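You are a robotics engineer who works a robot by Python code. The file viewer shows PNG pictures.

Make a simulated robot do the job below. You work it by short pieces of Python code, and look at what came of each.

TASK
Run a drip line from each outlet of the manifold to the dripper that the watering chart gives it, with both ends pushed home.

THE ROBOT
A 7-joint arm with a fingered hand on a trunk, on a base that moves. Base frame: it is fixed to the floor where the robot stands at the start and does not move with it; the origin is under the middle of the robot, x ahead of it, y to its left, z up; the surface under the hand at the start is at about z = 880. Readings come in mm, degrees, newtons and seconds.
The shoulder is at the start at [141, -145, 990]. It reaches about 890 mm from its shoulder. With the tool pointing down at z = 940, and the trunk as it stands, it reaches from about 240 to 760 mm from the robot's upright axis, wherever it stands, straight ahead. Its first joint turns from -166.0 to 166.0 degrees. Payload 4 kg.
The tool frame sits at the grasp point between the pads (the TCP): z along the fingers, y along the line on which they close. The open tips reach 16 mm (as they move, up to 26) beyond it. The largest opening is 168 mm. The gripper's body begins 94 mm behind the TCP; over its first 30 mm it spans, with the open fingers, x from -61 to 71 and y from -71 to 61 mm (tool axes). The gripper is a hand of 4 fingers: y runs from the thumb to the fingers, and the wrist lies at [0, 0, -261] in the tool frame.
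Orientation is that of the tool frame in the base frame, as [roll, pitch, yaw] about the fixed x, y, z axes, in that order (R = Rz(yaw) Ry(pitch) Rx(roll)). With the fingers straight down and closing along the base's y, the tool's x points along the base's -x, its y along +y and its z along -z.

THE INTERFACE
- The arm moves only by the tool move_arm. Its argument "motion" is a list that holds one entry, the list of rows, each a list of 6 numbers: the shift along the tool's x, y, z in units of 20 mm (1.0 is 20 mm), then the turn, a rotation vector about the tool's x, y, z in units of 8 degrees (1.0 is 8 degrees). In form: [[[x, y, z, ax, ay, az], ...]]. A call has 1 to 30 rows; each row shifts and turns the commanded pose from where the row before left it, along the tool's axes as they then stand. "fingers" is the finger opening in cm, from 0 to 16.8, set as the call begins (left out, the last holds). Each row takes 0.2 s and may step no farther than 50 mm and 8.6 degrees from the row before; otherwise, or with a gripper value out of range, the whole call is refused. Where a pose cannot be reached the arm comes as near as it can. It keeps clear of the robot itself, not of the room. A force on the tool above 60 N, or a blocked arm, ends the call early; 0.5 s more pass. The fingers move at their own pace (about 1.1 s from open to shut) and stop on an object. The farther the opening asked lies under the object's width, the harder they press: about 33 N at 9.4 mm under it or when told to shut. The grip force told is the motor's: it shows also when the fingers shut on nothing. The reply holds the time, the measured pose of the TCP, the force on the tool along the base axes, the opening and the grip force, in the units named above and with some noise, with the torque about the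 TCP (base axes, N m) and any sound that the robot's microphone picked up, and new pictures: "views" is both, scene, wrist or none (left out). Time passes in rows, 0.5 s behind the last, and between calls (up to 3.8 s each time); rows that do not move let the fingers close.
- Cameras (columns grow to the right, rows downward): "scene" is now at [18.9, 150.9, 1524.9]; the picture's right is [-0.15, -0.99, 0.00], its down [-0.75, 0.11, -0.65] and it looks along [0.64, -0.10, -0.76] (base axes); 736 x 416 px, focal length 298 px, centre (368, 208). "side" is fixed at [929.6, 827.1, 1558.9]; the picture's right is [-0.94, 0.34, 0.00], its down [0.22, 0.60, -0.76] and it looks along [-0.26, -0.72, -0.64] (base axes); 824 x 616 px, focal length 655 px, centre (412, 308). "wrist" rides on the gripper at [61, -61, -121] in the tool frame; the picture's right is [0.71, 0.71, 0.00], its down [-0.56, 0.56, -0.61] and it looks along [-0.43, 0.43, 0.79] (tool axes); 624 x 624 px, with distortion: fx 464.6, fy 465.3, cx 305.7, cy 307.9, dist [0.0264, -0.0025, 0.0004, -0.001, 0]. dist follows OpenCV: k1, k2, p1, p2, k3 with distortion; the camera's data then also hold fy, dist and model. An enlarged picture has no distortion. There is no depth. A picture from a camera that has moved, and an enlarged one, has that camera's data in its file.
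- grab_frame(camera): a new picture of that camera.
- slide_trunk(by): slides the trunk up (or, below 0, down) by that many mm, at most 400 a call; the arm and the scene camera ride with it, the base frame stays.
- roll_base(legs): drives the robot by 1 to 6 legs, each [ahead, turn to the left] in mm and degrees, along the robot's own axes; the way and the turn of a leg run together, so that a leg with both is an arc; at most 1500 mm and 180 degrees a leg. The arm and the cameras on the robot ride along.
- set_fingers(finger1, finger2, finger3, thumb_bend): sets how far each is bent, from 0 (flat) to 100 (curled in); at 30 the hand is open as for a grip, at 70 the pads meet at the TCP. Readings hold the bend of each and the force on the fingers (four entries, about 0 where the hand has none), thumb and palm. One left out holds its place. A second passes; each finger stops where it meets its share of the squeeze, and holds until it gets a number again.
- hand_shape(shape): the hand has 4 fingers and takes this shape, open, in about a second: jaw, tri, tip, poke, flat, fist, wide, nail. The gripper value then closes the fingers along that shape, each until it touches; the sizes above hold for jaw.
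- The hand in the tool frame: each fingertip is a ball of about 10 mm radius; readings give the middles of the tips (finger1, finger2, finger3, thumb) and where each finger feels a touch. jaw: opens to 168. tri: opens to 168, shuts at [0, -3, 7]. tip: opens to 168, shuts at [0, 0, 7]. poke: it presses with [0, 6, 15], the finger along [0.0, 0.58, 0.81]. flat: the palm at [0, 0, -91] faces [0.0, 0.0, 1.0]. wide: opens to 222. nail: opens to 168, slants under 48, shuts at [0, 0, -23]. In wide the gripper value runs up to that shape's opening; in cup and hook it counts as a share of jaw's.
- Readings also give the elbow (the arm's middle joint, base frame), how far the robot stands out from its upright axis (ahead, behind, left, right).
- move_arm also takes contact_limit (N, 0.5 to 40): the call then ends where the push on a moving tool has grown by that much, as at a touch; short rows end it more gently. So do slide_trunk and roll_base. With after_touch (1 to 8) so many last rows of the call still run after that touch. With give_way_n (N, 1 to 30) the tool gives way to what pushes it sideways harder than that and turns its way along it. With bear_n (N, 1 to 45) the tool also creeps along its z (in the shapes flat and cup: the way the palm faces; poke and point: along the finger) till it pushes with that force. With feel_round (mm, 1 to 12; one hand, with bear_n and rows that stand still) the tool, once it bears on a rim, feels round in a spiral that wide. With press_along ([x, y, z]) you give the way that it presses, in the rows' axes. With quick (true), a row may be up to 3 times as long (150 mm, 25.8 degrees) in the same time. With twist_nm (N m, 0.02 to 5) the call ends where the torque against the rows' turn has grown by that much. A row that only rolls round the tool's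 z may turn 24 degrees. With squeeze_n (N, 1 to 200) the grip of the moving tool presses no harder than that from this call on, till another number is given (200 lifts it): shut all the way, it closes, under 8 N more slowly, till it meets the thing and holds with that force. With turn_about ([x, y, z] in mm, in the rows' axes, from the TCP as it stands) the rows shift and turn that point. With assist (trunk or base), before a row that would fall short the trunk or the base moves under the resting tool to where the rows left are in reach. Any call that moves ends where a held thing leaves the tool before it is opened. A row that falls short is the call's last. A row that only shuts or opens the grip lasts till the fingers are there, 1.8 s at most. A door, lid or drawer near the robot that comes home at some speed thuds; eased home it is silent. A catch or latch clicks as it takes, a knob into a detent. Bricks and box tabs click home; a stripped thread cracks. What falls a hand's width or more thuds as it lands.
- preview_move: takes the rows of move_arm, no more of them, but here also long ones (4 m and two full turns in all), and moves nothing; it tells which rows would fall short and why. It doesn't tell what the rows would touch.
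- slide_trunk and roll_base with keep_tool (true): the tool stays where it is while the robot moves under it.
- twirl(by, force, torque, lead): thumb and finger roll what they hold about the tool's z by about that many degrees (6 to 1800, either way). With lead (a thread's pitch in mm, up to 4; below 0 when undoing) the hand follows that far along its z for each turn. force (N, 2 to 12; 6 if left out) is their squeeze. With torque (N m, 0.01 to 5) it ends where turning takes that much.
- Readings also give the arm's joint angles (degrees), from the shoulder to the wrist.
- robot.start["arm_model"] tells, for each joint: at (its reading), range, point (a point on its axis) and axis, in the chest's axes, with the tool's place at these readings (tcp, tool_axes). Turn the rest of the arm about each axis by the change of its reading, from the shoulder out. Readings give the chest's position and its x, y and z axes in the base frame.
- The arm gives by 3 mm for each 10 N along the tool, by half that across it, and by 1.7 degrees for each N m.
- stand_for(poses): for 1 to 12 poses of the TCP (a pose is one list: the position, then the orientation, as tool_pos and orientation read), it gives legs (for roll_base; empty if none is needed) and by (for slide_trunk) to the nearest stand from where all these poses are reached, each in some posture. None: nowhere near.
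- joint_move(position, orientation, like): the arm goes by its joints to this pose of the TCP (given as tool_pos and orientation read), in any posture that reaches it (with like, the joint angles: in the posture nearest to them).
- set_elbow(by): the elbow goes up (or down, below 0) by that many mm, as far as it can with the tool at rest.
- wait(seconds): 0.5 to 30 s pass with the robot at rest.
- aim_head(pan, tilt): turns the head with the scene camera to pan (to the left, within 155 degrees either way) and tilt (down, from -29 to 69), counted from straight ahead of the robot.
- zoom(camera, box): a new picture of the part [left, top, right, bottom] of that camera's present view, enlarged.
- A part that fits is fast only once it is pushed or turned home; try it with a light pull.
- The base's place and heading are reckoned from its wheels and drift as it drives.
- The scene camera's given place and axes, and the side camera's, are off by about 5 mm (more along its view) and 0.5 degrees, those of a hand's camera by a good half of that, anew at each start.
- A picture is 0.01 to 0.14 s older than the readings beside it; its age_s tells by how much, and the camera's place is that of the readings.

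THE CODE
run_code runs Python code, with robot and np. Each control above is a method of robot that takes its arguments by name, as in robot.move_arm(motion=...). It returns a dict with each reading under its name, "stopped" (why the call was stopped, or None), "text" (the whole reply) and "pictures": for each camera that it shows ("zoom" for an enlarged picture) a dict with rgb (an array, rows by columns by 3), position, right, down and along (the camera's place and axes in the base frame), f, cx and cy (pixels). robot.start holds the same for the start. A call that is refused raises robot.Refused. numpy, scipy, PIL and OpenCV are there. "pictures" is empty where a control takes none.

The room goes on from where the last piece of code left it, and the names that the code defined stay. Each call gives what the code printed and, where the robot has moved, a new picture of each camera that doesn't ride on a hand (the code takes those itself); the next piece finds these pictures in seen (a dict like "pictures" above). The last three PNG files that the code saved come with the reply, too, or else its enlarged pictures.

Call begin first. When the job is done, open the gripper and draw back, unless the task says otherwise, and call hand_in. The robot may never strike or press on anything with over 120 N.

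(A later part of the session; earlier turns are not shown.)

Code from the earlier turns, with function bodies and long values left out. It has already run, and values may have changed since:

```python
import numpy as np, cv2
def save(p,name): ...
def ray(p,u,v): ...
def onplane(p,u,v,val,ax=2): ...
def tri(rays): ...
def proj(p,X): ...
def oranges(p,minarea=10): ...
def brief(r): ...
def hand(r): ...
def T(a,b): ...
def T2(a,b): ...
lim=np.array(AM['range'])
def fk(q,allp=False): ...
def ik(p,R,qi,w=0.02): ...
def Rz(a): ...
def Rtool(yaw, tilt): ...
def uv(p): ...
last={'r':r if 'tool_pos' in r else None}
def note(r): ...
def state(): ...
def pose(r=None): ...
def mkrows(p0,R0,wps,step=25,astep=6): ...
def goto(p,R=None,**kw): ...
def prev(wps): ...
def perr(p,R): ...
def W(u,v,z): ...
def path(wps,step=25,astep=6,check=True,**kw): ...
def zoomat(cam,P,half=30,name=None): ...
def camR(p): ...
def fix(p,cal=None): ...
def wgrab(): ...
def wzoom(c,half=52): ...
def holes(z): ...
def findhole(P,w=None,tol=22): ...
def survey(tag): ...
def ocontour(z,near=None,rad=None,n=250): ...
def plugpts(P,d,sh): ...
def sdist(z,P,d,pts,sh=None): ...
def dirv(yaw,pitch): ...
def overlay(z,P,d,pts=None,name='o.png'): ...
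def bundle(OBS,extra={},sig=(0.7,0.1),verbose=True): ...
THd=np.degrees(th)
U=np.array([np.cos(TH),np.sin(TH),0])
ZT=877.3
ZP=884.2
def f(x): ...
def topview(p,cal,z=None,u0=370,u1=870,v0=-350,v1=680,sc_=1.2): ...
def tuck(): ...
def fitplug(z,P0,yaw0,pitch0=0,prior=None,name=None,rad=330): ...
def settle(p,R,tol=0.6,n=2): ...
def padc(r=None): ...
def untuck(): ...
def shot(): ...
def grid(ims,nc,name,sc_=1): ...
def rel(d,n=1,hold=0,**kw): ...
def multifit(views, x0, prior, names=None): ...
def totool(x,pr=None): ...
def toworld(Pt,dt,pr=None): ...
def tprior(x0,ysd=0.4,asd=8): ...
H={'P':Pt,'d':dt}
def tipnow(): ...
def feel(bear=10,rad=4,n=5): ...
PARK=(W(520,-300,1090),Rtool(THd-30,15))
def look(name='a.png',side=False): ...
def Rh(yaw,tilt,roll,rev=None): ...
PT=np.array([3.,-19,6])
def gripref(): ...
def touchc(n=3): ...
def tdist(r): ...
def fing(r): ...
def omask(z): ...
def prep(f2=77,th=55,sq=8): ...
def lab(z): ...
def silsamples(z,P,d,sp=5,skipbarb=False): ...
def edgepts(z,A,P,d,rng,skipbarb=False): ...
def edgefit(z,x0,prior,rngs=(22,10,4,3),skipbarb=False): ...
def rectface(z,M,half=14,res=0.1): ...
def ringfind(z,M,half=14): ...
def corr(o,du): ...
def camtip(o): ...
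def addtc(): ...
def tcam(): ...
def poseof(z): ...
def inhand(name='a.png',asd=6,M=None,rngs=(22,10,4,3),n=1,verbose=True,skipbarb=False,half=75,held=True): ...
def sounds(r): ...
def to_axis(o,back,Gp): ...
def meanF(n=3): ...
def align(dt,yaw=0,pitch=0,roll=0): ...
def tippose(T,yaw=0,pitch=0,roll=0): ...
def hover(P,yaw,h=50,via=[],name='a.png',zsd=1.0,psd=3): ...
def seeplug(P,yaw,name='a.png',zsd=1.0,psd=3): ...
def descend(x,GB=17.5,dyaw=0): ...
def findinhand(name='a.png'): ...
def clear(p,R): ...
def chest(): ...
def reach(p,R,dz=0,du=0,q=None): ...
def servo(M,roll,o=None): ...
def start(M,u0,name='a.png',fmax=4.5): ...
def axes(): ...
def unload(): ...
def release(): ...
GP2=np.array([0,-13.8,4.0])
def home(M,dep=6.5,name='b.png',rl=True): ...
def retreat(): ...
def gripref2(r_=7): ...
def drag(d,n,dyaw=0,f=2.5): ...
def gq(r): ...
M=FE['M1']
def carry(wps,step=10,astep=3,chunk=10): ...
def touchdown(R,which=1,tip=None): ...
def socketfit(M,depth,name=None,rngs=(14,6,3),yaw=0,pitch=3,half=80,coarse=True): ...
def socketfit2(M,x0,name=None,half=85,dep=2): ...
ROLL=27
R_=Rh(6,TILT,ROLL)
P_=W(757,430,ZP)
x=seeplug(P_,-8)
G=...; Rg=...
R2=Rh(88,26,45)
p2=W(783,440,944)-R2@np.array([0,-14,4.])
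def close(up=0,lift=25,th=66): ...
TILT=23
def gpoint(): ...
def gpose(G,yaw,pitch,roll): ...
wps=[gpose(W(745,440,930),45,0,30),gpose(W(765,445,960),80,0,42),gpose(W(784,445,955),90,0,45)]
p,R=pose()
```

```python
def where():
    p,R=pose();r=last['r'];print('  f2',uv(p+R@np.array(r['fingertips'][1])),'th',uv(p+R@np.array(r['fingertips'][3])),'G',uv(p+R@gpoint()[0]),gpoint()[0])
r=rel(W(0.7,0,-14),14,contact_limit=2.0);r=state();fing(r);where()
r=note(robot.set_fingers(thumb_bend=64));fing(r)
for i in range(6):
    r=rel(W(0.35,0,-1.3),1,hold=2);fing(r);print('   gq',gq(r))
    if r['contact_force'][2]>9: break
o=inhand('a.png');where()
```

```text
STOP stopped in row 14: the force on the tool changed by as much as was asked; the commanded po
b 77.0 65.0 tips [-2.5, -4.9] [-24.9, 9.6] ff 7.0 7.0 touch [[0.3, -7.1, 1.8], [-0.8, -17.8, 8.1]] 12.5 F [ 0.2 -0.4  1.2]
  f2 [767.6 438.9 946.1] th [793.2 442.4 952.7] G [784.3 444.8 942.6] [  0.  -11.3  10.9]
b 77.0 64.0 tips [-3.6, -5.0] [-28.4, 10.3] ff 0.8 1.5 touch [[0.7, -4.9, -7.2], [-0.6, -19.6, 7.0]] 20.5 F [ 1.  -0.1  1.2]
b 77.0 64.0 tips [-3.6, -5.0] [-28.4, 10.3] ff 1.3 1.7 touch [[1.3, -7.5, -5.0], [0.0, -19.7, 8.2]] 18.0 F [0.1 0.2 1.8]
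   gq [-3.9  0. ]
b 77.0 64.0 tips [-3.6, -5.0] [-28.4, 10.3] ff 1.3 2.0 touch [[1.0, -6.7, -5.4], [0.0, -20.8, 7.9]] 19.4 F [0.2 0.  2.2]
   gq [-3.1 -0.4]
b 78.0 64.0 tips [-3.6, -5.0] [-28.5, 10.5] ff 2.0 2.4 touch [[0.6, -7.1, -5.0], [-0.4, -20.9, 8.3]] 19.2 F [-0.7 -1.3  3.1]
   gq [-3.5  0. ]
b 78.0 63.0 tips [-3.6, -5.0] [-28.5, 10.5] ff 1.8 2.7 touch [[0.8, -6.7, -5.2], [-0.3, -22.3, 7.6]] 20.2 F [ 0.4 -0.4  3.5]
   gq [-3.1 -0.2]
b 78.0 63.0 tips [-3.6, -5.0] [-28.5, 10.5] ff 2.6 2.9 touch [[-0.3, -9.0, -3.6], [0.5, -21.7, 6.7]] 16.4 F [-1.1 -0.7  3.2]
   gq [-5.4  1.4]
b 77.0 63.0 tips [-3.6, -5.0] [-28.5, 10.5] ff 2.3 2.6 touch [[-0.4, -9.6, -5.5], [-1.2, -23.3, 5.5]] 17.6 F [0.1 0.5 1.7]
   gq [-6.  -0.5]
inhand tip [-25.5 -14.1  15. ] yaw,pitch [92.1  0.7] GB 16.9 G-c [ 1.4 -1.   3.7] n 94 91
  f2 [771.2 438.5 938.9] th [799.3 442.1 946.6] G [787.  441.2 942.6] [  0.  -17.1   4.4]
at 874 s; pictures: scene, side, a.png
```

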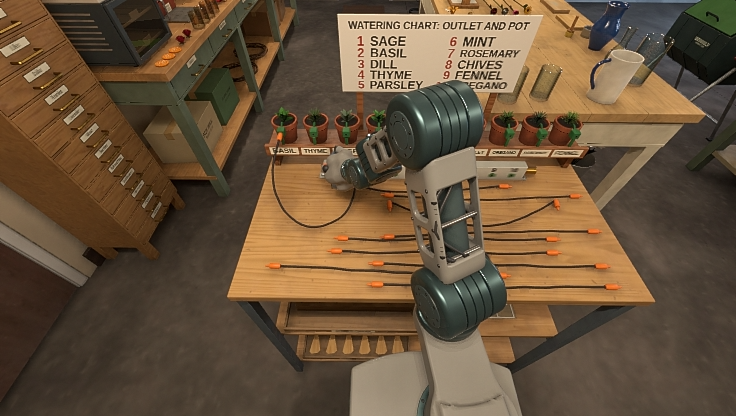

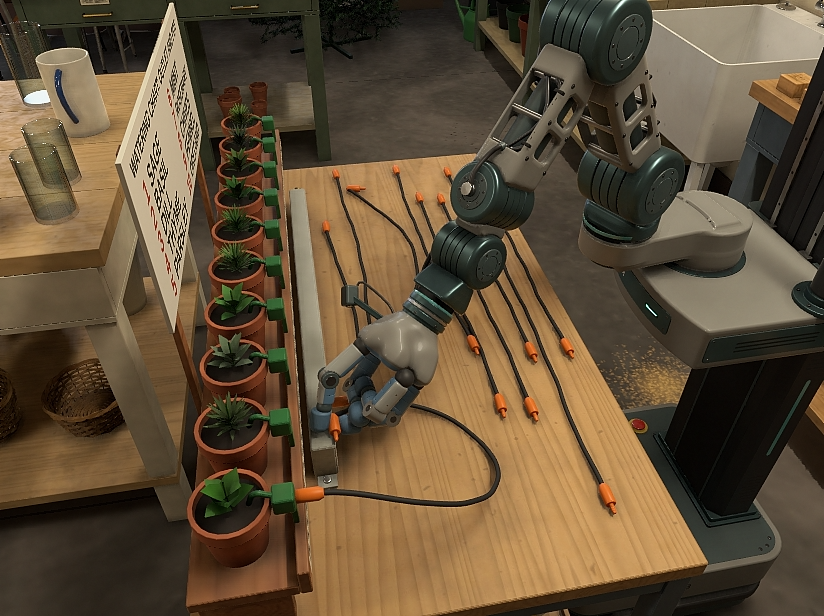

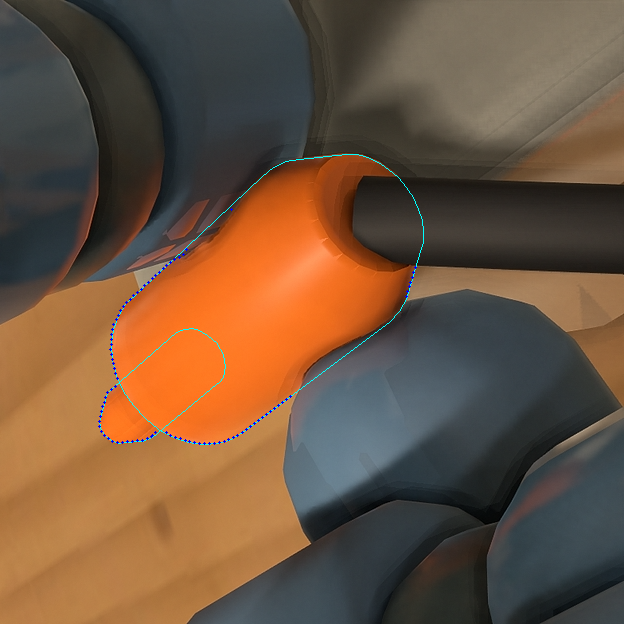

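```python
rel([0,0,0.8],1,squeeze_n=13)
r=note(robot.set_fingers(thumb_bend=68));fing(r)
r=rel(W(-1,0,4),2,hold=2);fing(r);r=rel(W(-4,0,10),2,hold=2);fing(r);print(gq(r))
o=inhand('a.png');where()
```

```text
b 78.0 66.0 tips [-5.3, -5.3] [-27.3, 11.6] ff 3.2 4.5 touch [[0.3, -9.7, -2.8], [0.2, -23.4, 6.9]] 16.8 F [ 0.6 -1.2  3.2]
b 77.0 66.0 tips [-3.8, -4.6] [-27.3, 11.6] ff 4.4 3.9 touch [[0.2, -9.8, -2.3], [0.6, -22.8, 4.1]] 14.5 F [-0.1  0.3 -0.1]
b 77.0 66.0 tips [-3.8, -4.6] [-27.3, 11.6] ff 4.4 3.9 touch [[-0.7, -10.1, -2.5], [0.1, -23.2, 5.8]] 15.5 F [ 0.2  0.4 -0.1]
[-6.3  2.1]
inhand tip [-25.6 -11.4  15. ] yaw,pitch [96.6  0.2] GB 16.8 G-c [ 1.2 -0.6  3.5] n 108 107
  f2 [766.5 438.5 950.8] th [793.9 443.1 957.2] G [782. 442. 953.] [  0.  -16.    5.8]
at 878 s; pictures: scene, side, a.png
```

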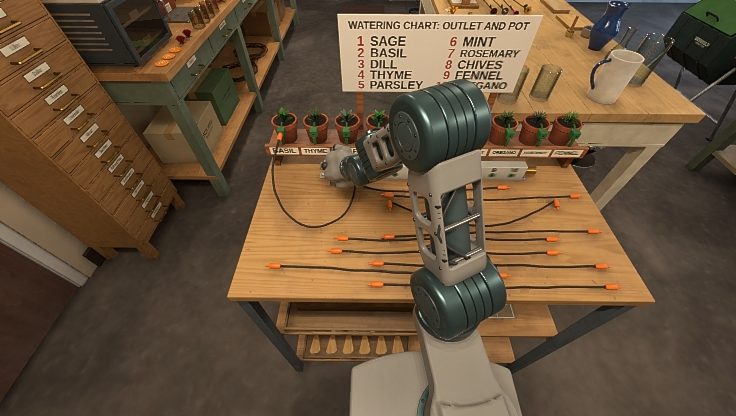

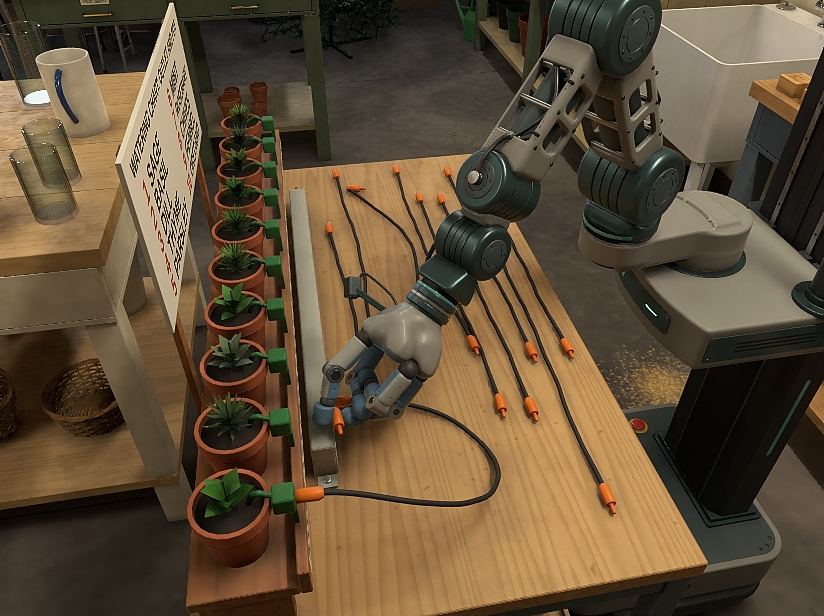

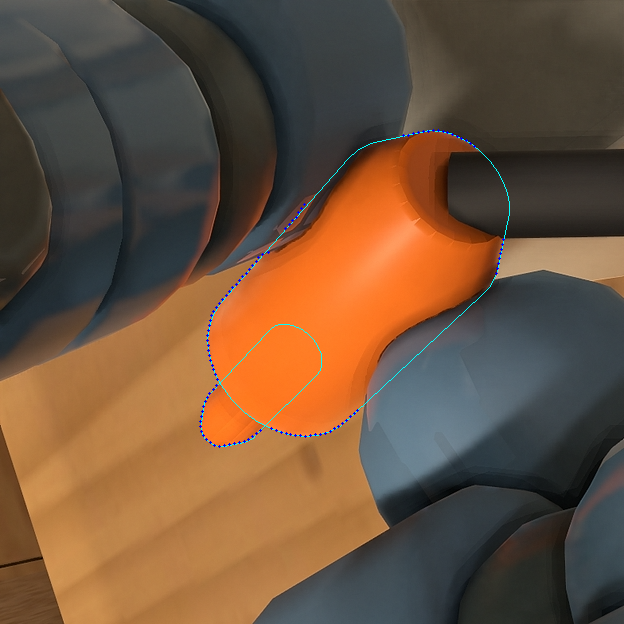

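```python
for tb in (70,):
    r=note(robot.set_fingers(thumb_bend=tb));fing(r);r=state();fing(r);print(gq(r),r['text'])
o=inhand('a.png');where()
```

```text
b 77.0 67.0 tips [-2.2, -5.4] [-24.0, 10.6] ff 12.7 12.7 touch [[0.1, -7.5, -2.5], [0.1, -18.8, 4.3]] 13.2 F [0.1 0.1 0.1]
b 77.0 67.0 tips [-2.2, -5.4] [-24.0, 10.6] ff 12.6 12.6 touch [[0.1, -7.6, -2.0], [0.0, -18.5, 4.7]] 12.8 F [ 0.1 -0.4 -1.3]
[-5.4  3.4] time: 879.5
tool_pos: [830.0, 305.9, 945.4]
orientation: [-131.5, 20.6, -85.1]
contact_force: [0.0, -0.4, -1.3]
mean force: [-0.15, 0.22, -0.22]
moment: [0.01, 0.0, 0.05]
gripper_width: 32.2
grip_force: 12.8
shape: fingers
bend: [88.0, 77.0, 100.0, 67.0]
finger forces: [0.1, 12.6, 0.0, 0.0, 12.6, 0.0]
fingertips: [[-16.9, -0.3, -26.1], [-0.3, -2.2, -5.4], [23.1, -0.3, -55.6], [0.3, -24.0, 10.6]]
touch: [-, [0.1, -7.6, -2.0], -, [0.0, -18.5, 4.7]]
joint angles: [-7.6, -19.4, 20.3, 126.8, -3.9, -18.7, -157.6]
elbow: [462.5, 172.0, 1330.7]
trunk travel left (down, up): [-580.0, 10.0]
robot x, y, heading: [120.6, 150.6, -9.4]
stands out: [710.0, 257.0, 305.0, 267.0]
chest position: [120.9, 148.3, 1095.2]
chest axes: [[0.986, -0.1666, -0.0001], [0.1666, 0.986, -0.0001], [0.0001, 0.0001, 1.0]]
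head pan, tilt: [0.0, 50.1]
inhand tip [-22.9  -9.9  10.6] yaw,pitch [98.7 -5.8] GB 12.4 G-c [-1.  -3.1 -0.2] n 47 33
  f2 [764.7 438.9 950.4] th [790.9 443.1 955.5] G [779.2 440.  956.4] [  0.  -16.6   1.1]
at 880 s; pictures: scene, side, a.png
```

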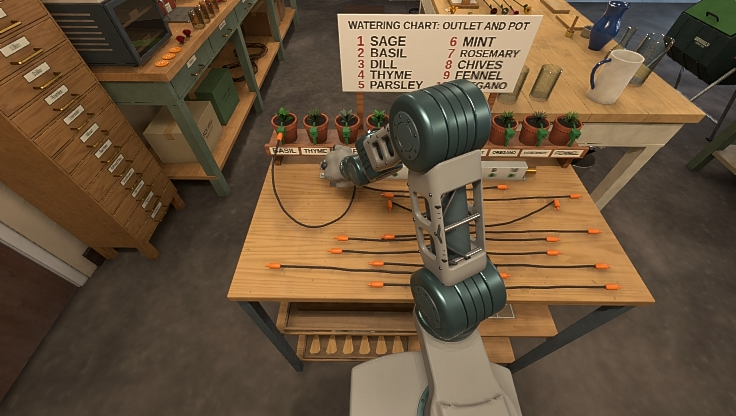

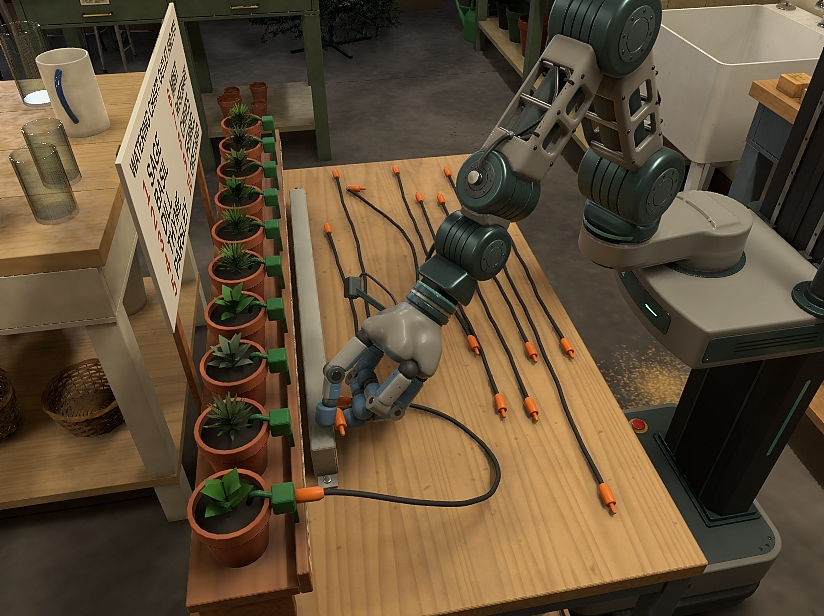

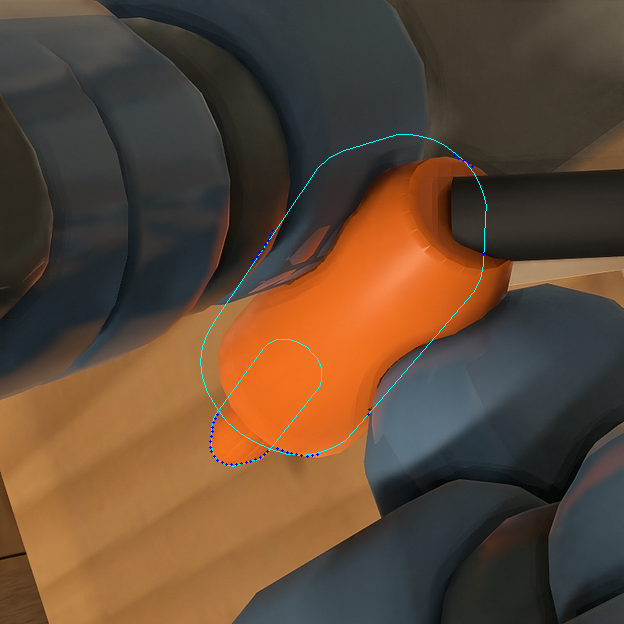

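```python
H['P']=np.array([-14.5,-11.3,11.]);H['d']=np.array([-0.92,0.16,0.35]);H['d']/=np.linalg.norm(H['d'])
o=findinhand('a.png');where()
if o['nq']<70: raise RuntimeError('fit')
wps=[gpose(W(755,445,955),75,0,35),gpose(W(735,440,925),35,0,15),tippose(M+W(-20,0,0),0,0,3)]
print([clear(*w_) for w_ in wps]);carry(wps,chunk=15);state()
o=inhand('b.png',M=M,half=90)
```

```text
inhand tip [-25.5  -8.5  14.5] yaw,pitch [96.6 -0.5] GB 16.3 G-c [1.1 0.1 3. ] n 89 87
  f2 [764.7 438.8 950.4] th [790.9 443.  955.5] G [779.6 441.9 951.5] [  0.  -13.3   5.1]
[(54.6, (-14, 0, -24), 'manifold'), (46.5, (-14, 0, -24), 'manifold'), (24.0, (-32, 0, -40), 'manifold')]
  c [759.8 466.6 942. ] ff 12.7 12.6 13.0 [-5.5  3.5] F [ 0.1  0.1 -0.1]
  c [761.5 442.9 915.6] ff 12.6 12.5 12.7 [-5.9  3.3] F [-1.2 -0.1 -0.3]
  c [763.5 430.3 904.5] ff 12.6 12.4 13.3 [-5.4  3.1] F [0.1 0.  0.2]
inhand tip [-25.4  -8.8  13.8] yaw,pitch [-0.7  0.8] GB 16.1 G-c [1.1 0.1 3.1] n 73 73
 hole-M [-0.  -0.8 -0.4] 0.9 tip-hole [-21.3  -0.1   3. ]
at 890 s; pictures: scene, side, a.png, b.png
```

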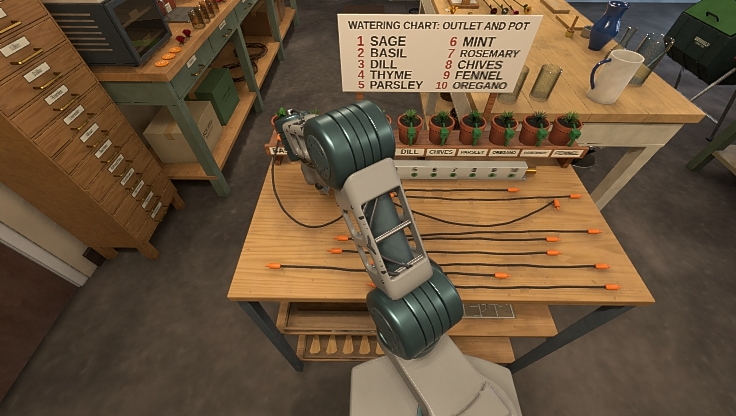

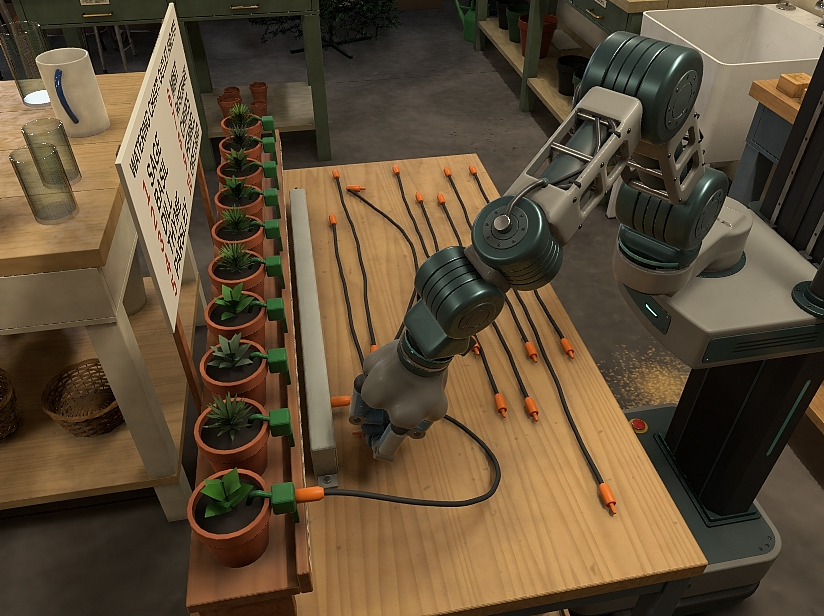

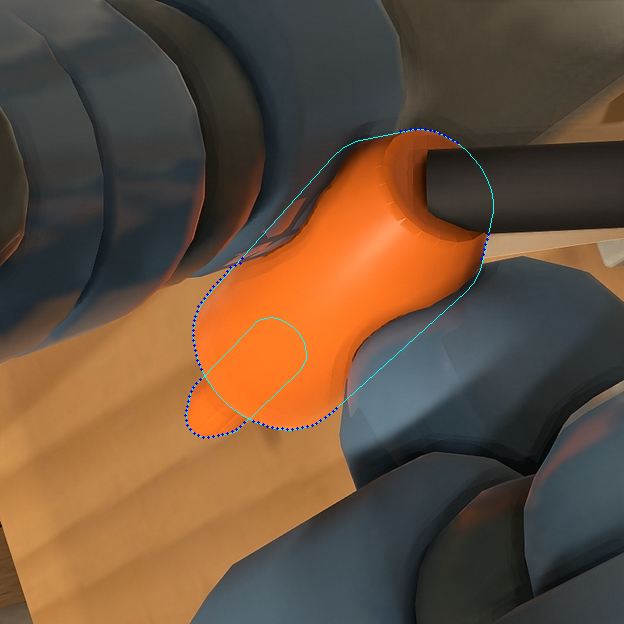

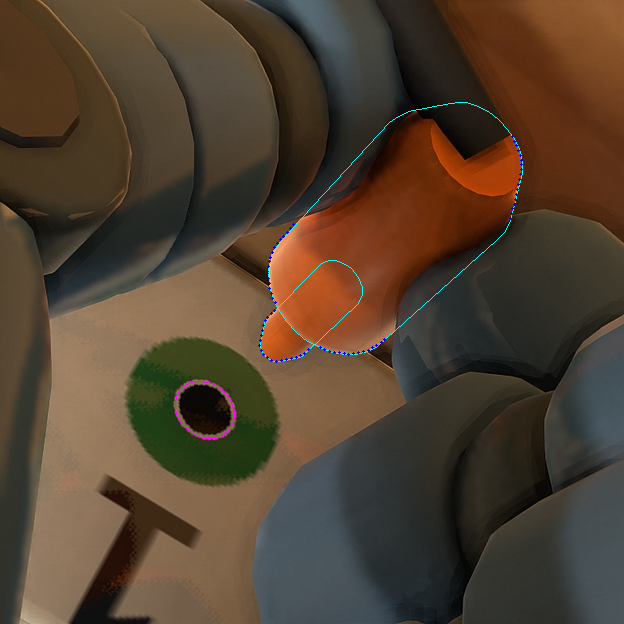

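```python
def pushin(M,u0,name='a.png',fmax=20,smax=2.5):
    ims=[];snap=False
    r=rel(W(3.0-u0,0,0),12,contact_limit=5);fing(r)
    o=inhand(None,M=M,rngs=(10,4,3),skipbarb=True,verbose=False);ims.append(o['im']);dep=uv(o['tip']-M);print('  depth',dep,o['x'][3:]);c0=camtip(o)
    if r['stopped'] and dep[0]<1.2:
        grid(ims,2,name);raise RuntimeError('missed the hole')
    for i in range(12):
        r=rel(W(1.6,0,0),2,hold=3);F=uv(np.array(r.get('mean force',r['contact_force'])));sn=sounds(r)
        if any('snap' in s_ for s_ in sn): snap=True
        o=inhand(None,M=M,rngs=(12,4,3),skipbarb=True,verbose=False);dep=uv(o['tip']-M);sl=uv(camR(o['z'])@(camtip(o)-c0))
        print('  depth',dep,'slip',sl,o['x'][3:],'F',F,'ff',r['finger forces'][:2],gq(r),sn,o['nq'])
        if np.hypot(F[1],F[2])>1.5: rel(W(0,np.clip(0.3*F[1],-1,1),np.clip(0.3*F[2],-1,1)),1)
        if snap or F[0]<-fmax or (sl[0]<-smax and dep[0]>5) or sl[0]<-smax-2 or r['finger forces'][0]>2: break
    ims.append(o['im']);grid(ims,2,name);return o,dep[0],snap
o,u0=servo(M,3,o);o,dep,snap=pushin(M,u0);print(dep,snap)
```

```text
tip-hole [-8.6  0.1 -0.6] 0.9 79 [-0.8  1.2]
  tip-hole [-3.6  0.4  0.5] 0.71 82 [-0.9  1.6]
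b 77.0 67.0 tips [-2.0, -4.0] [-24.0, 10.6] ff 12.0 12.6 touch [[-0.1, -7.4, -1.2], [0.2, -19.4, 5.8]] 13.9 F [-0.3 -0.6 -0.3]
  depth [1.3 0.3 0.5] [-1.6  1. ]
  depth [ 2.3  0.7 -1.7] slip [ 0.1  0.4 -0.5] [-0.5  0.3] F [-2.   0.  -0.4] ff [0.0, 12.3] [-6.1  3.4] [] 60
  depth [ 3.7 -0.1 -0.2] slip [-0.1  0.5 -0.4] [-0.   0.3] F [-3.6  0.3 -0.6] ff [0.0, 12.7] [-6.   3.3] [] 61
  depth [ 5.1 -1.2  0. ] slip [-0.   0.3 -0.2] [-0.9  1.1] F [-3.5 -0.2 -0.5] ff [0.0, 12.1] [-5.9  3. ] [] 65
  depth [ 5.6 -0.  -0.6] slip [-0.4  0.1  0.2] [-1.2  1.5] F [-4.1 -0.1 -0.3] ff [0.1, 12.2] [-4.5  4.4] [] 67
  depth [ 6.4 -0.1 -0.3] slip [-0.5  0.1 -0.1] [-1.2  0.6] F [-6.7 -0.7 -0.8] ff [0.1, 12.0] [-4.9  4.5] [] 64
  depth [ 7.5 -0.7  0.2] slip [-0.9  0.1  0.3] [-0.9  1.4] F [-8.6  0.1  0. ] ff [0.1, 12.6] [-5.3  2.8] [] 70
  depth [ 7.7 -1.4 -1.2] slip [-0.9  0.2  0.3] [-0.8  1.5] F [-10.7  -0.2  -0.1] ff [0.0, 12.9] [-5.3  3. ] [] 72
  depth [ 8.1 -1.3 -1.2] slip [-0.8  0.2  0.2] [-0.8  1.6] F [-11.6   0.    0.2] ff [0.0, 12.9] [-4.9  3.1] [] 75
  depth [10.3 -0.7 -0.3] slip [-0.8  0.5  0.3] [-1.8  1.9] F [-12.6  -0.7   0.4] ff [3.0, 10.6] [-5.7  3. ] [] 77
10.25576148754745 False
at 912 s; pictures: scene, side, a.png
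```

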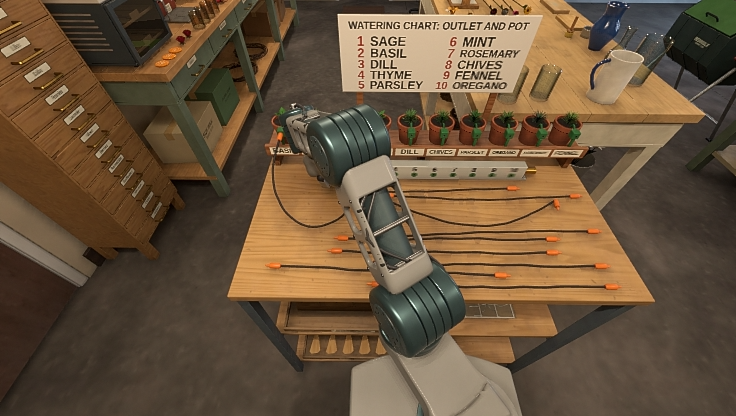

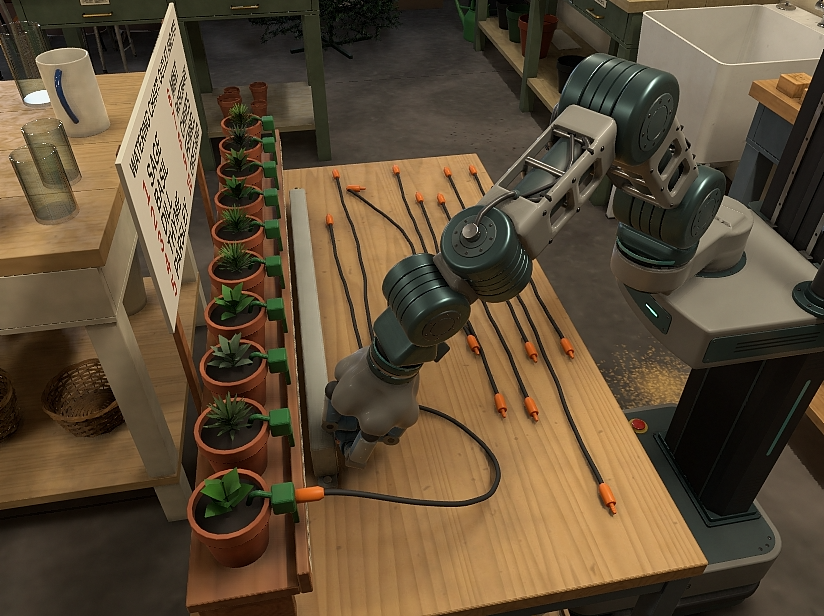

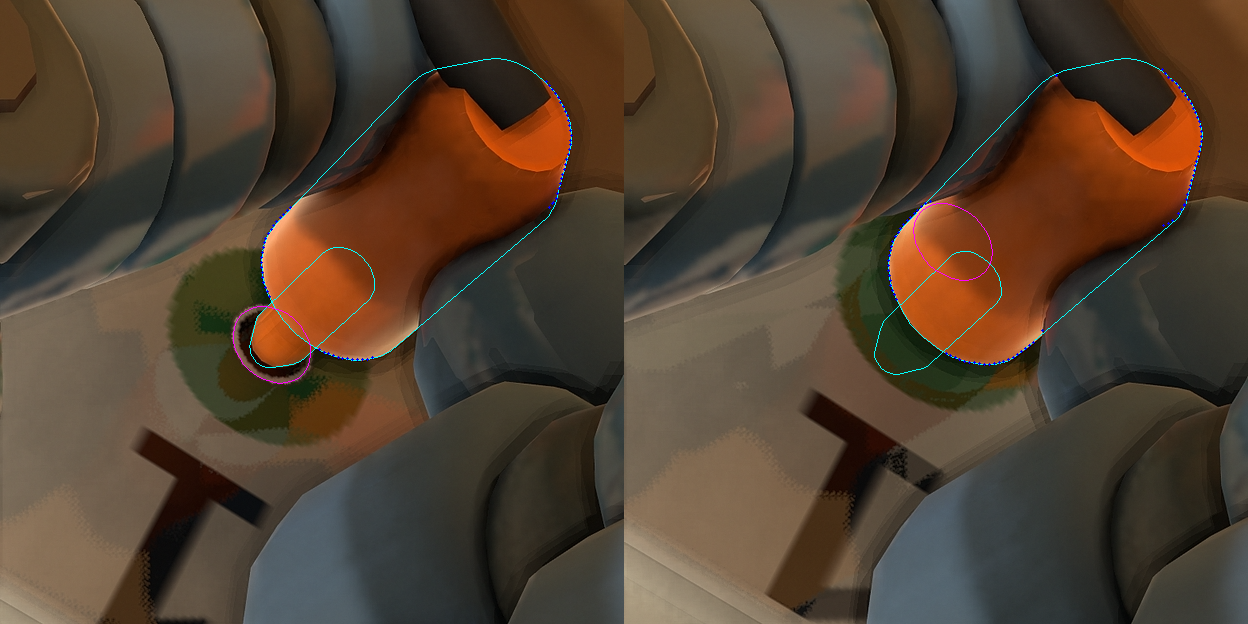

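```python
def home(M,dep=6.5,name='b.png',rl=True,back=24,flim=36,shift=8):
    if rl: release()
    rel(W(-shift,0,0),3);prep(77,56,14)
    o=socketfit(M,dep,None)
    d=to_axis(o,back,GP2);print('  to taper',uv(d))
    if np.linalg.norm(d)>14: raise RuntimeError('odd')
    r=rel(d,3,hold=1)
    r=note(robot.set_fingers(thumb_bend=70))
    for i in range(4):
        r=state()
        if r['finger forces'][4]>9: break
    fing(r)
    if not tdist(r): raise RuntimeError('no taper grip')
    p0=pose()[0];snap=False
    for i in range(18):
        F=uv(np.array(r.get('mean force',r['contact_force'])))
        st=3.0 if F[0]>-11 else 1.5
        r=rel(W(st,np.clip(0.35*F[1],-1,1),np.clip(0.35*F[2],-1,1)),3,hold=3);F=uv(np.array(r.get('mean force',r['contact_force'])))
        if any('snap' in s_ for s_ in sounds(r)): snap=True
        print('  ',uv(pose()[0]-p0),'F',F,r['finger forces'][0:2],tdist(r),sounds(r))
        if (snap and F[0]<-15) or F[0]<-flim or not tdist(r) or r['finger forces'][0]>4: break
    release();e,n=axes();rel(2*e+6*n+W(-2,0,0),2);rel(10*n+W(-3,0,0),2)
    o=socketfit(M,12,name);print('SNAP' if snap else 'NO SNAP');return snap
home(M,9.5)
```

```text
socket: face-M [-2.4 -0.6 -1.6] yaw,pitch [1.8 0.8] n 104 104
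  to taper [-1.5 -3.1 -0.3]
b 76.0 67.0 tips [-1.9, -2.9] [-22.5, 11.2] ff 8.9 7.3 touch [[-3.7, -6.8, 0.9], [-3.3, -16.6, 8.5]] 12.4 F [-2.  -0.6  1.4]
   [0.3 0.1 0.5] F [-6.2 -0.2 -0.2] [0.0, 9.7] 11.9 []
   [ 2.9  0.4 -0.9] F [-8.9 -0.8  0.2] [0.0, 10.4] 12.7 ['heard: snap']
   [ 2.8  0.5 -0.8] F [-12.8  -1.1   0. ] [0.0, 11.3] 12.7 []
   [ 3.2  1.  -1.5] F [-15.5   0.1   1.3] [0.1, 14.6] 13.7 []
socket: face-M [ 1.7 -0.2 -0.2] yaw,pitch [0.6 0.3] n 99 94
SNAP
at 936 s; pictures: scene, side, b.png
```

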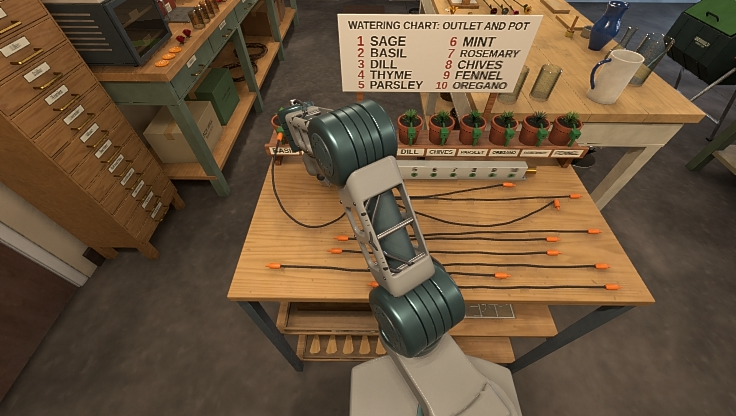

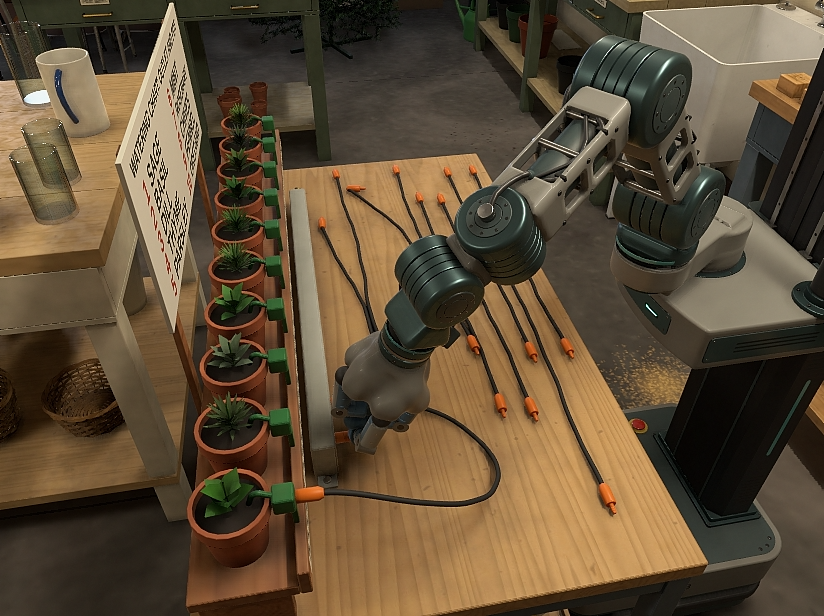

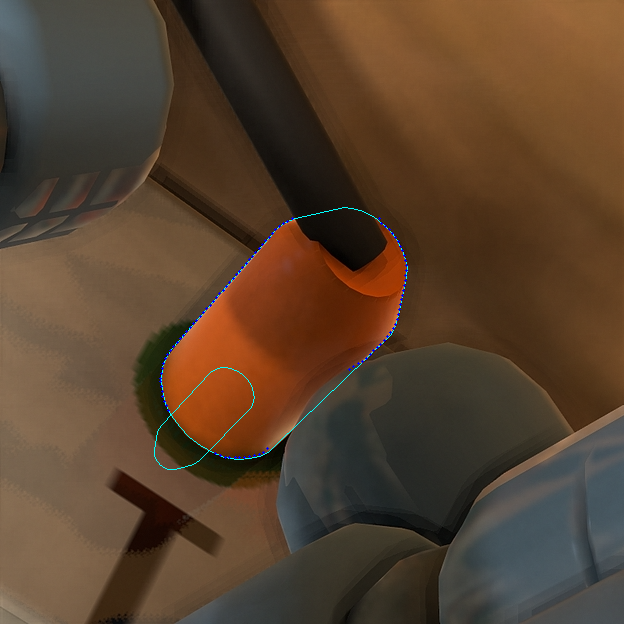

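```python
def park():
    p,R=pose();q=uv(p)
    wps=[(W(min(q[0],660),q[1],max(q[2],1060)),R)] if q[2]<1040 or q[0]>670 else []
    if q[1]>200: wps.append((W(640,150,1120),Rtool(THd,TILT)))
    path(wps+[(W(600,-100,1100),Rtool(THd,15)),PARK]);return state()
retreat();park();z=look('a.png')
b=zoomat('side',W(740,380,890),70,'b.png')
```

```text
at 947 s; pictures: scene, side, a.png, b.png
```

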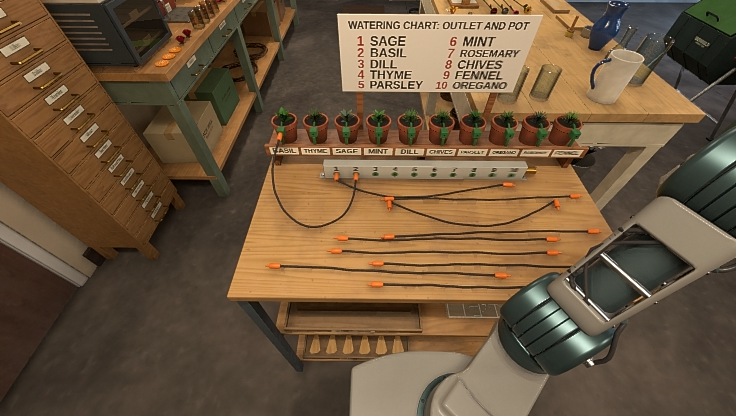

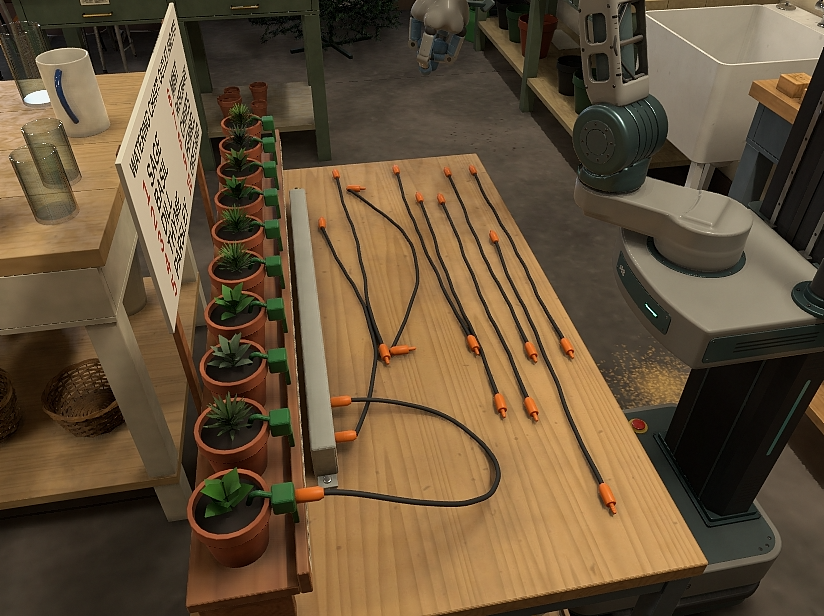

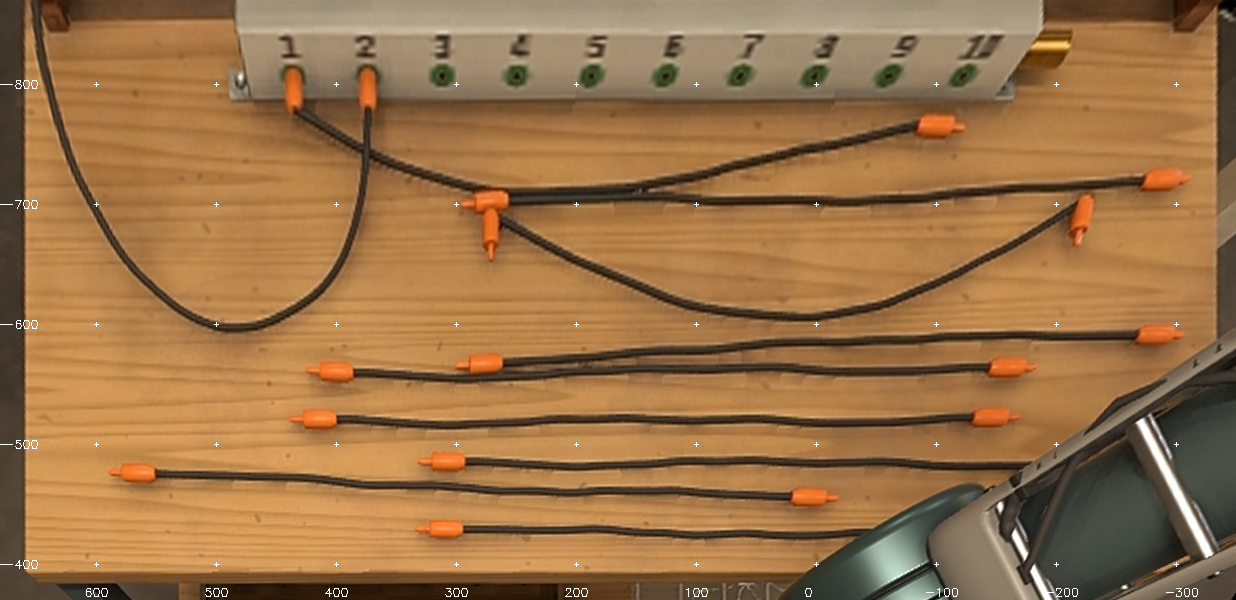

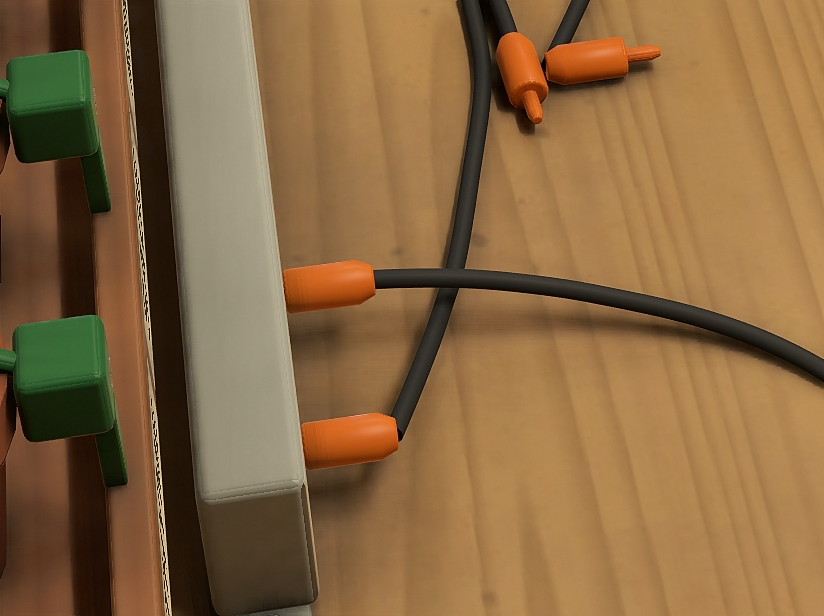

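```python
VP=np.array([0,-10,3.])
q0=[60,-45,15,120,-20,20,-150]
for yw in (85,70,55):
    for (u_,v_) in [(705,-60),(660,-60),(750,-30),(695,-20)]:
        R_=Rh(yw,23,30);p_=W(u_,v_,ZT+12)-R_@VP;q,e_=reach(p_,R_,q=q0);print(yw,u_,v_,np.round(q),round(e_,1),clear(p_,R_))
q0=[20,-20,20,90,40,60,-40]
for yw,rl,u_,v_,z_ in [(-60,26,695,-80,890),(-75,26,690,-80,890),(-90,26,670,-80,890),(-90,-30,780,0,942),(-90,-30,780,200,942)]:
    R_=Rh(yw,23,rl);p_=W(u_,v_,z_)-R_@np.array([0,-14,4.]);q,e_=reach(p_,R_,q=q0);print(yw,rl,u_,v_,np.round(q),round(e_,1),clear(p_,R_))
print(lim)
```

```text
85 705 -60 [  87.  -48.  115.    3.  -83.    6. -171.] 140.2 (5.9, (0, 46, -38), 'table')
85 660 -60 [  99.  -60.  115.    3.  -83.    6. -171.] 141.1 (5.9, (0, 46, -38), 'table')
85 750 -30 [  74.  -37.  115.    3.  -83.    6. -171.] 133.3 (5.9, (0, 46, -38), 'table')
85 695 -20 [  89.  -54.  115.    3.  -83.    6. -171.] 128.5 (5.9, (0, 46, -38), 'table')
70 705 -60 [  85.  -43.  115.    3.  -83.    6. -171.] 109.6 (5.9, (0, 46, -38), 'table')
70 660 -60 [ 100.  -57.  115.    3.  -83.    6. -171.] 109.8 (5.9, (0, 46, -38), 'table')
70 750 -30 [  70.  -29.  115.    3.  -83.    6. -171.] 108.1 (5.9, (0, 46, -38), 'table')
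70 695 -20 [  89.  -50.  115.    3.  -83.    6. -171.] 107.6 (5.9, (0, 46, -38), 'table')
55 705 -60 [  91.  -50.  115.    3.  -72.    9. -171.] 109.4 (5.9, (0, 46, -38), 'table')
55 660 -60 [ 107.  -64.  115.    3.  -73.    9. -171.] 109.1 (5.9, (0, 46, -38), 'table')
55 750 -30 [  77.  -39.  115.    3.  -69.   10. -171.] 110.3 (5.9, (0, 46, -38), 'table')
55 695 -20 [  98.  -61.  115.    3.  -68.   10. -171.] 110.7 (5.9, (0, 46, -38), 'table')
-60 26 695 -80 [-71. 115.  77.  70.  83.   9. -63.] 142.2 (5.8, (0, 0, -120), 'manifold')
-75 26 690 -80 [-10.  31. 117.   3.  -7.  91.  69.] 0.1 (-2.0, (0, 0, -120), 'manifold')
-90 26 670 -80 [ -4.  26. 116.   3.   9.  89.  67.] 0.1 (-5.2, (0, 0, -261), 'plants')
-90 -30 780 0 [-66.  94.  61.  89.  83. -17. -23.] 0.1 (4.0, (0, 46, -38), 'drip')
-90 -30 780 200 [-115.  131.   75.   67.   83.   -7.  -15.] 41.2 (4.0, (0, 46, -38), 'drip')
[[-164.  164.]
 [-135.  135.]
 [ -84.  118.]
 [   2.  147.]
 [ -84.   84.]
 [-115.  115.]
 [-172.  172.]]
at 947 s; pictures: none, as the robot has not moved
```

```python
def ok(wps):
    t=prev(wps);return 'OK' if 'every row' in t else t.split('\n')[0][:230]
print(last['r']['joint angles'],uv(np.array(last['r']['elbow'])),uv(chest()[0]))
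via=[(W(600,-100,1100),Rtool(THd,15))]
for yw in (85,70,55):
    for (u_,v_) in [(660,-60),(750,-30)]:
        R_=Rh(yw,23,30);p_=W(u_,v_,ZT+12)-R_@VP;print(yw,u_,v_,ok(via+[(p_+[0,0,80],R_),(p_,R_)]))
for yw,rl,u_,v_,z_ in [(-45,26,695,-80,890),(-60,26,695,-80,890),(-75,26,690,-80,890),(-90,26,660,-80,890),(-90,-30,780,0,942),(-90,-30,780,200,942)]:
    R_=Rh(yw,23,rl);p_=W(u_,v_,z_)-R_@np.array([0,-14,4.]);print(yw,rl,u_,v_,ok(via+[(p_+W(-30,0,80),R_),(p_,R_)]))
for j in robot.start['arm_model']['joints'] if 'joints' in robot.start['arm_model'] else []: print(j)
```

```text
[44.8, 18.2, 11.1, 87.0, -21.2, 68.0, -102.2] [ 311.5  -26.4 1344.6] [  94.5  166.9 1095.9]
85 660 -60 OK
85 750 -30 OK
70 660 -60 OK
70 750 -30 OK
55 660 -60 OK
55 750 -30 OK
-45 26 695 -80 OK
-60 26 695 -80 OK
-75 26 690 -80 would fall short: row 10, 11, 12 (row 10: joint 5 at its end (1 is at the shoulder); short by 3.0 mm and 2.0 degrees; no clear posture reaches the last pose from here; it does with the base 100.0 mm ahead and 0.0 to the left; it d
-90 26 660 -80 would fall short: row 11, 12, 13 (row 11: joint 5 at its end (1 is at the shoulder); short by 13.0 mm and 9.0 degrees; no clear posture reaches the last pose from here; it does with the base 100.0 mm ahead and 0.0 to the left; it 
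-90 -30 780 0 OK
-90 -30 780 200 OK
at 947 s; pictures: scene, side
```

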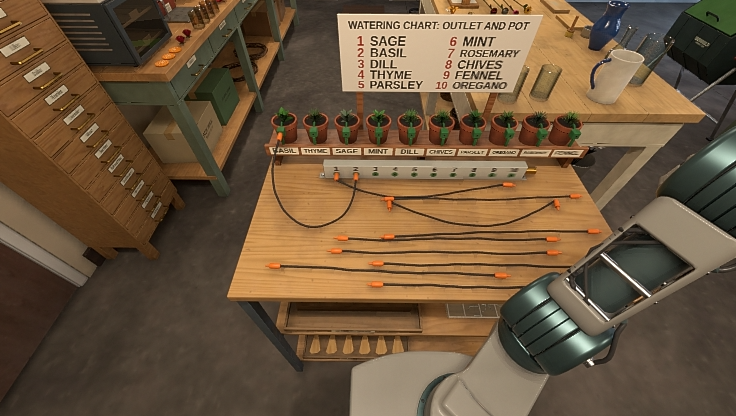

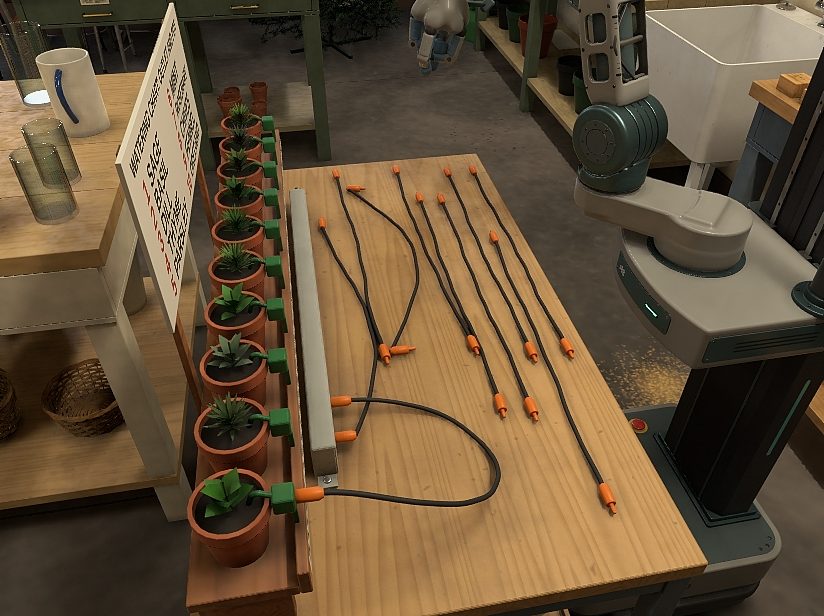

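```python
R_=Rh(88,23,30);CP=R_.T@(W(625.5,185,880.3)-W(613.8,187.8,889.7));print(CP)
def cableat(P,yaw,name=None,half=22,st=(-18,-12,-6,0,6,12,18)):
    w=fix(wgrab());g=cv2.GaussianBlur(w['rgb'][...,0].astype(np.float32),(0,0),0.8)
    d=dirv(yaw,0);l=np.cross([0,0,1.],d);s=np.arange(-half-8,half+8,0.25);res=[];im=w['rgb'].copy()
    for t in st:
        px=proj(w,P+t*d+np.outer(s,l)).astype(np.float32)
        pr=np.log(cv2.remap(g,px[None,:,0],px[None,:,1],cv2.INTER_LINEAR)[0]+10)
        c=np.convolve(pr,np.ones(17)/17,'same');sc_=np.minimum(np.roll(c,28),np.roll(c,-28))-c;sc_[:40]=0;sc_[-40:]=0
        i=sc_.argmax()
        if sc_[i]>0.3: res.append((t,s[i],sc_[i]));cv2.circle(im,tuple(int(a) for a in px[i]),2,(0,255,0),-1)
    if name: save(im,name)
    res=np.array(res)
    if len(res)<3: raise RuntimeError('no cable')
    a,b=np.polyfit(res[:,0],res[:,1],1);print('cable',uv(P+b*l),round(yaw+np.degrees(np.arctan(a)),1),len(res),np.round(res[:,1]-a*res[:,0]-b,1))
    return P+b*l,yaw+np.degrees(np.arctan(a))
def vpress(P,cyaw,hyaw,via=[],name='a.png',find=True):
    R=Rh(hyaw,23,30)
    if last['r']['bend'][3]>58: note(robot.set_fingers(thumb_bend=56))
    path(via+[(P+[0,0,40]-R@np.array([3,-22,8.]),R)]);state()
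    if find: P,cyaw=cableat(P,cyaw,name)
    note(robot.set_fingers(thumb_bend=69));goto(P-R@CP+[0,0,10],R);state();settle(P-R@CP+[0,0,10],R,tol=1.5,n=1)
    r=rel([0,0,-15],12,contact_limit=2.5);print('vpress',uv(pose()[0]-(P-R@CP)));fing(r);return P
prep(77,56,8)
P=vpress(W(703,-50,ZT+3),90,85,via=[(W(600,-100,1100),Rtool(THd,15))])
r=drag(W(-45,0,0),9,0,f=2.5)
rel([0,0,35],3);b=zoomat('side',W(700,-60,890),70,'b.png')
```

```text
[ 5.9 -6.4 12.6]
cable [703.5 -50.  880.3] 92.9 7 [ 0.2  0.1 -0.2 -0.2 -0.1  0.1  0.1]
STOP stopped in row 9: the force on the tool changed by as much as was asked; the commanded pos
vpress [-0.3 -0.6  3.1]
b 76.0 69.0 tips [-2.2, -3.2] [-14.5, 8.3] ff 0.1 0.0 touch [None, None] None F [ 0.  -0.1  0.9]
None
b 76.0 69.0 tips [-2.2, -3.2] [-14.5, 8.3] ff 0.0 0.0 touch [None, None] None F [0.8 0.9 2.4]
[648.6 -46.6 893.3] [111.8, -89.0, 43.5, 87.9, -30.1, 20.9, -173.6]
at 964 s; pictures: scene, side, a.png, b.png
```

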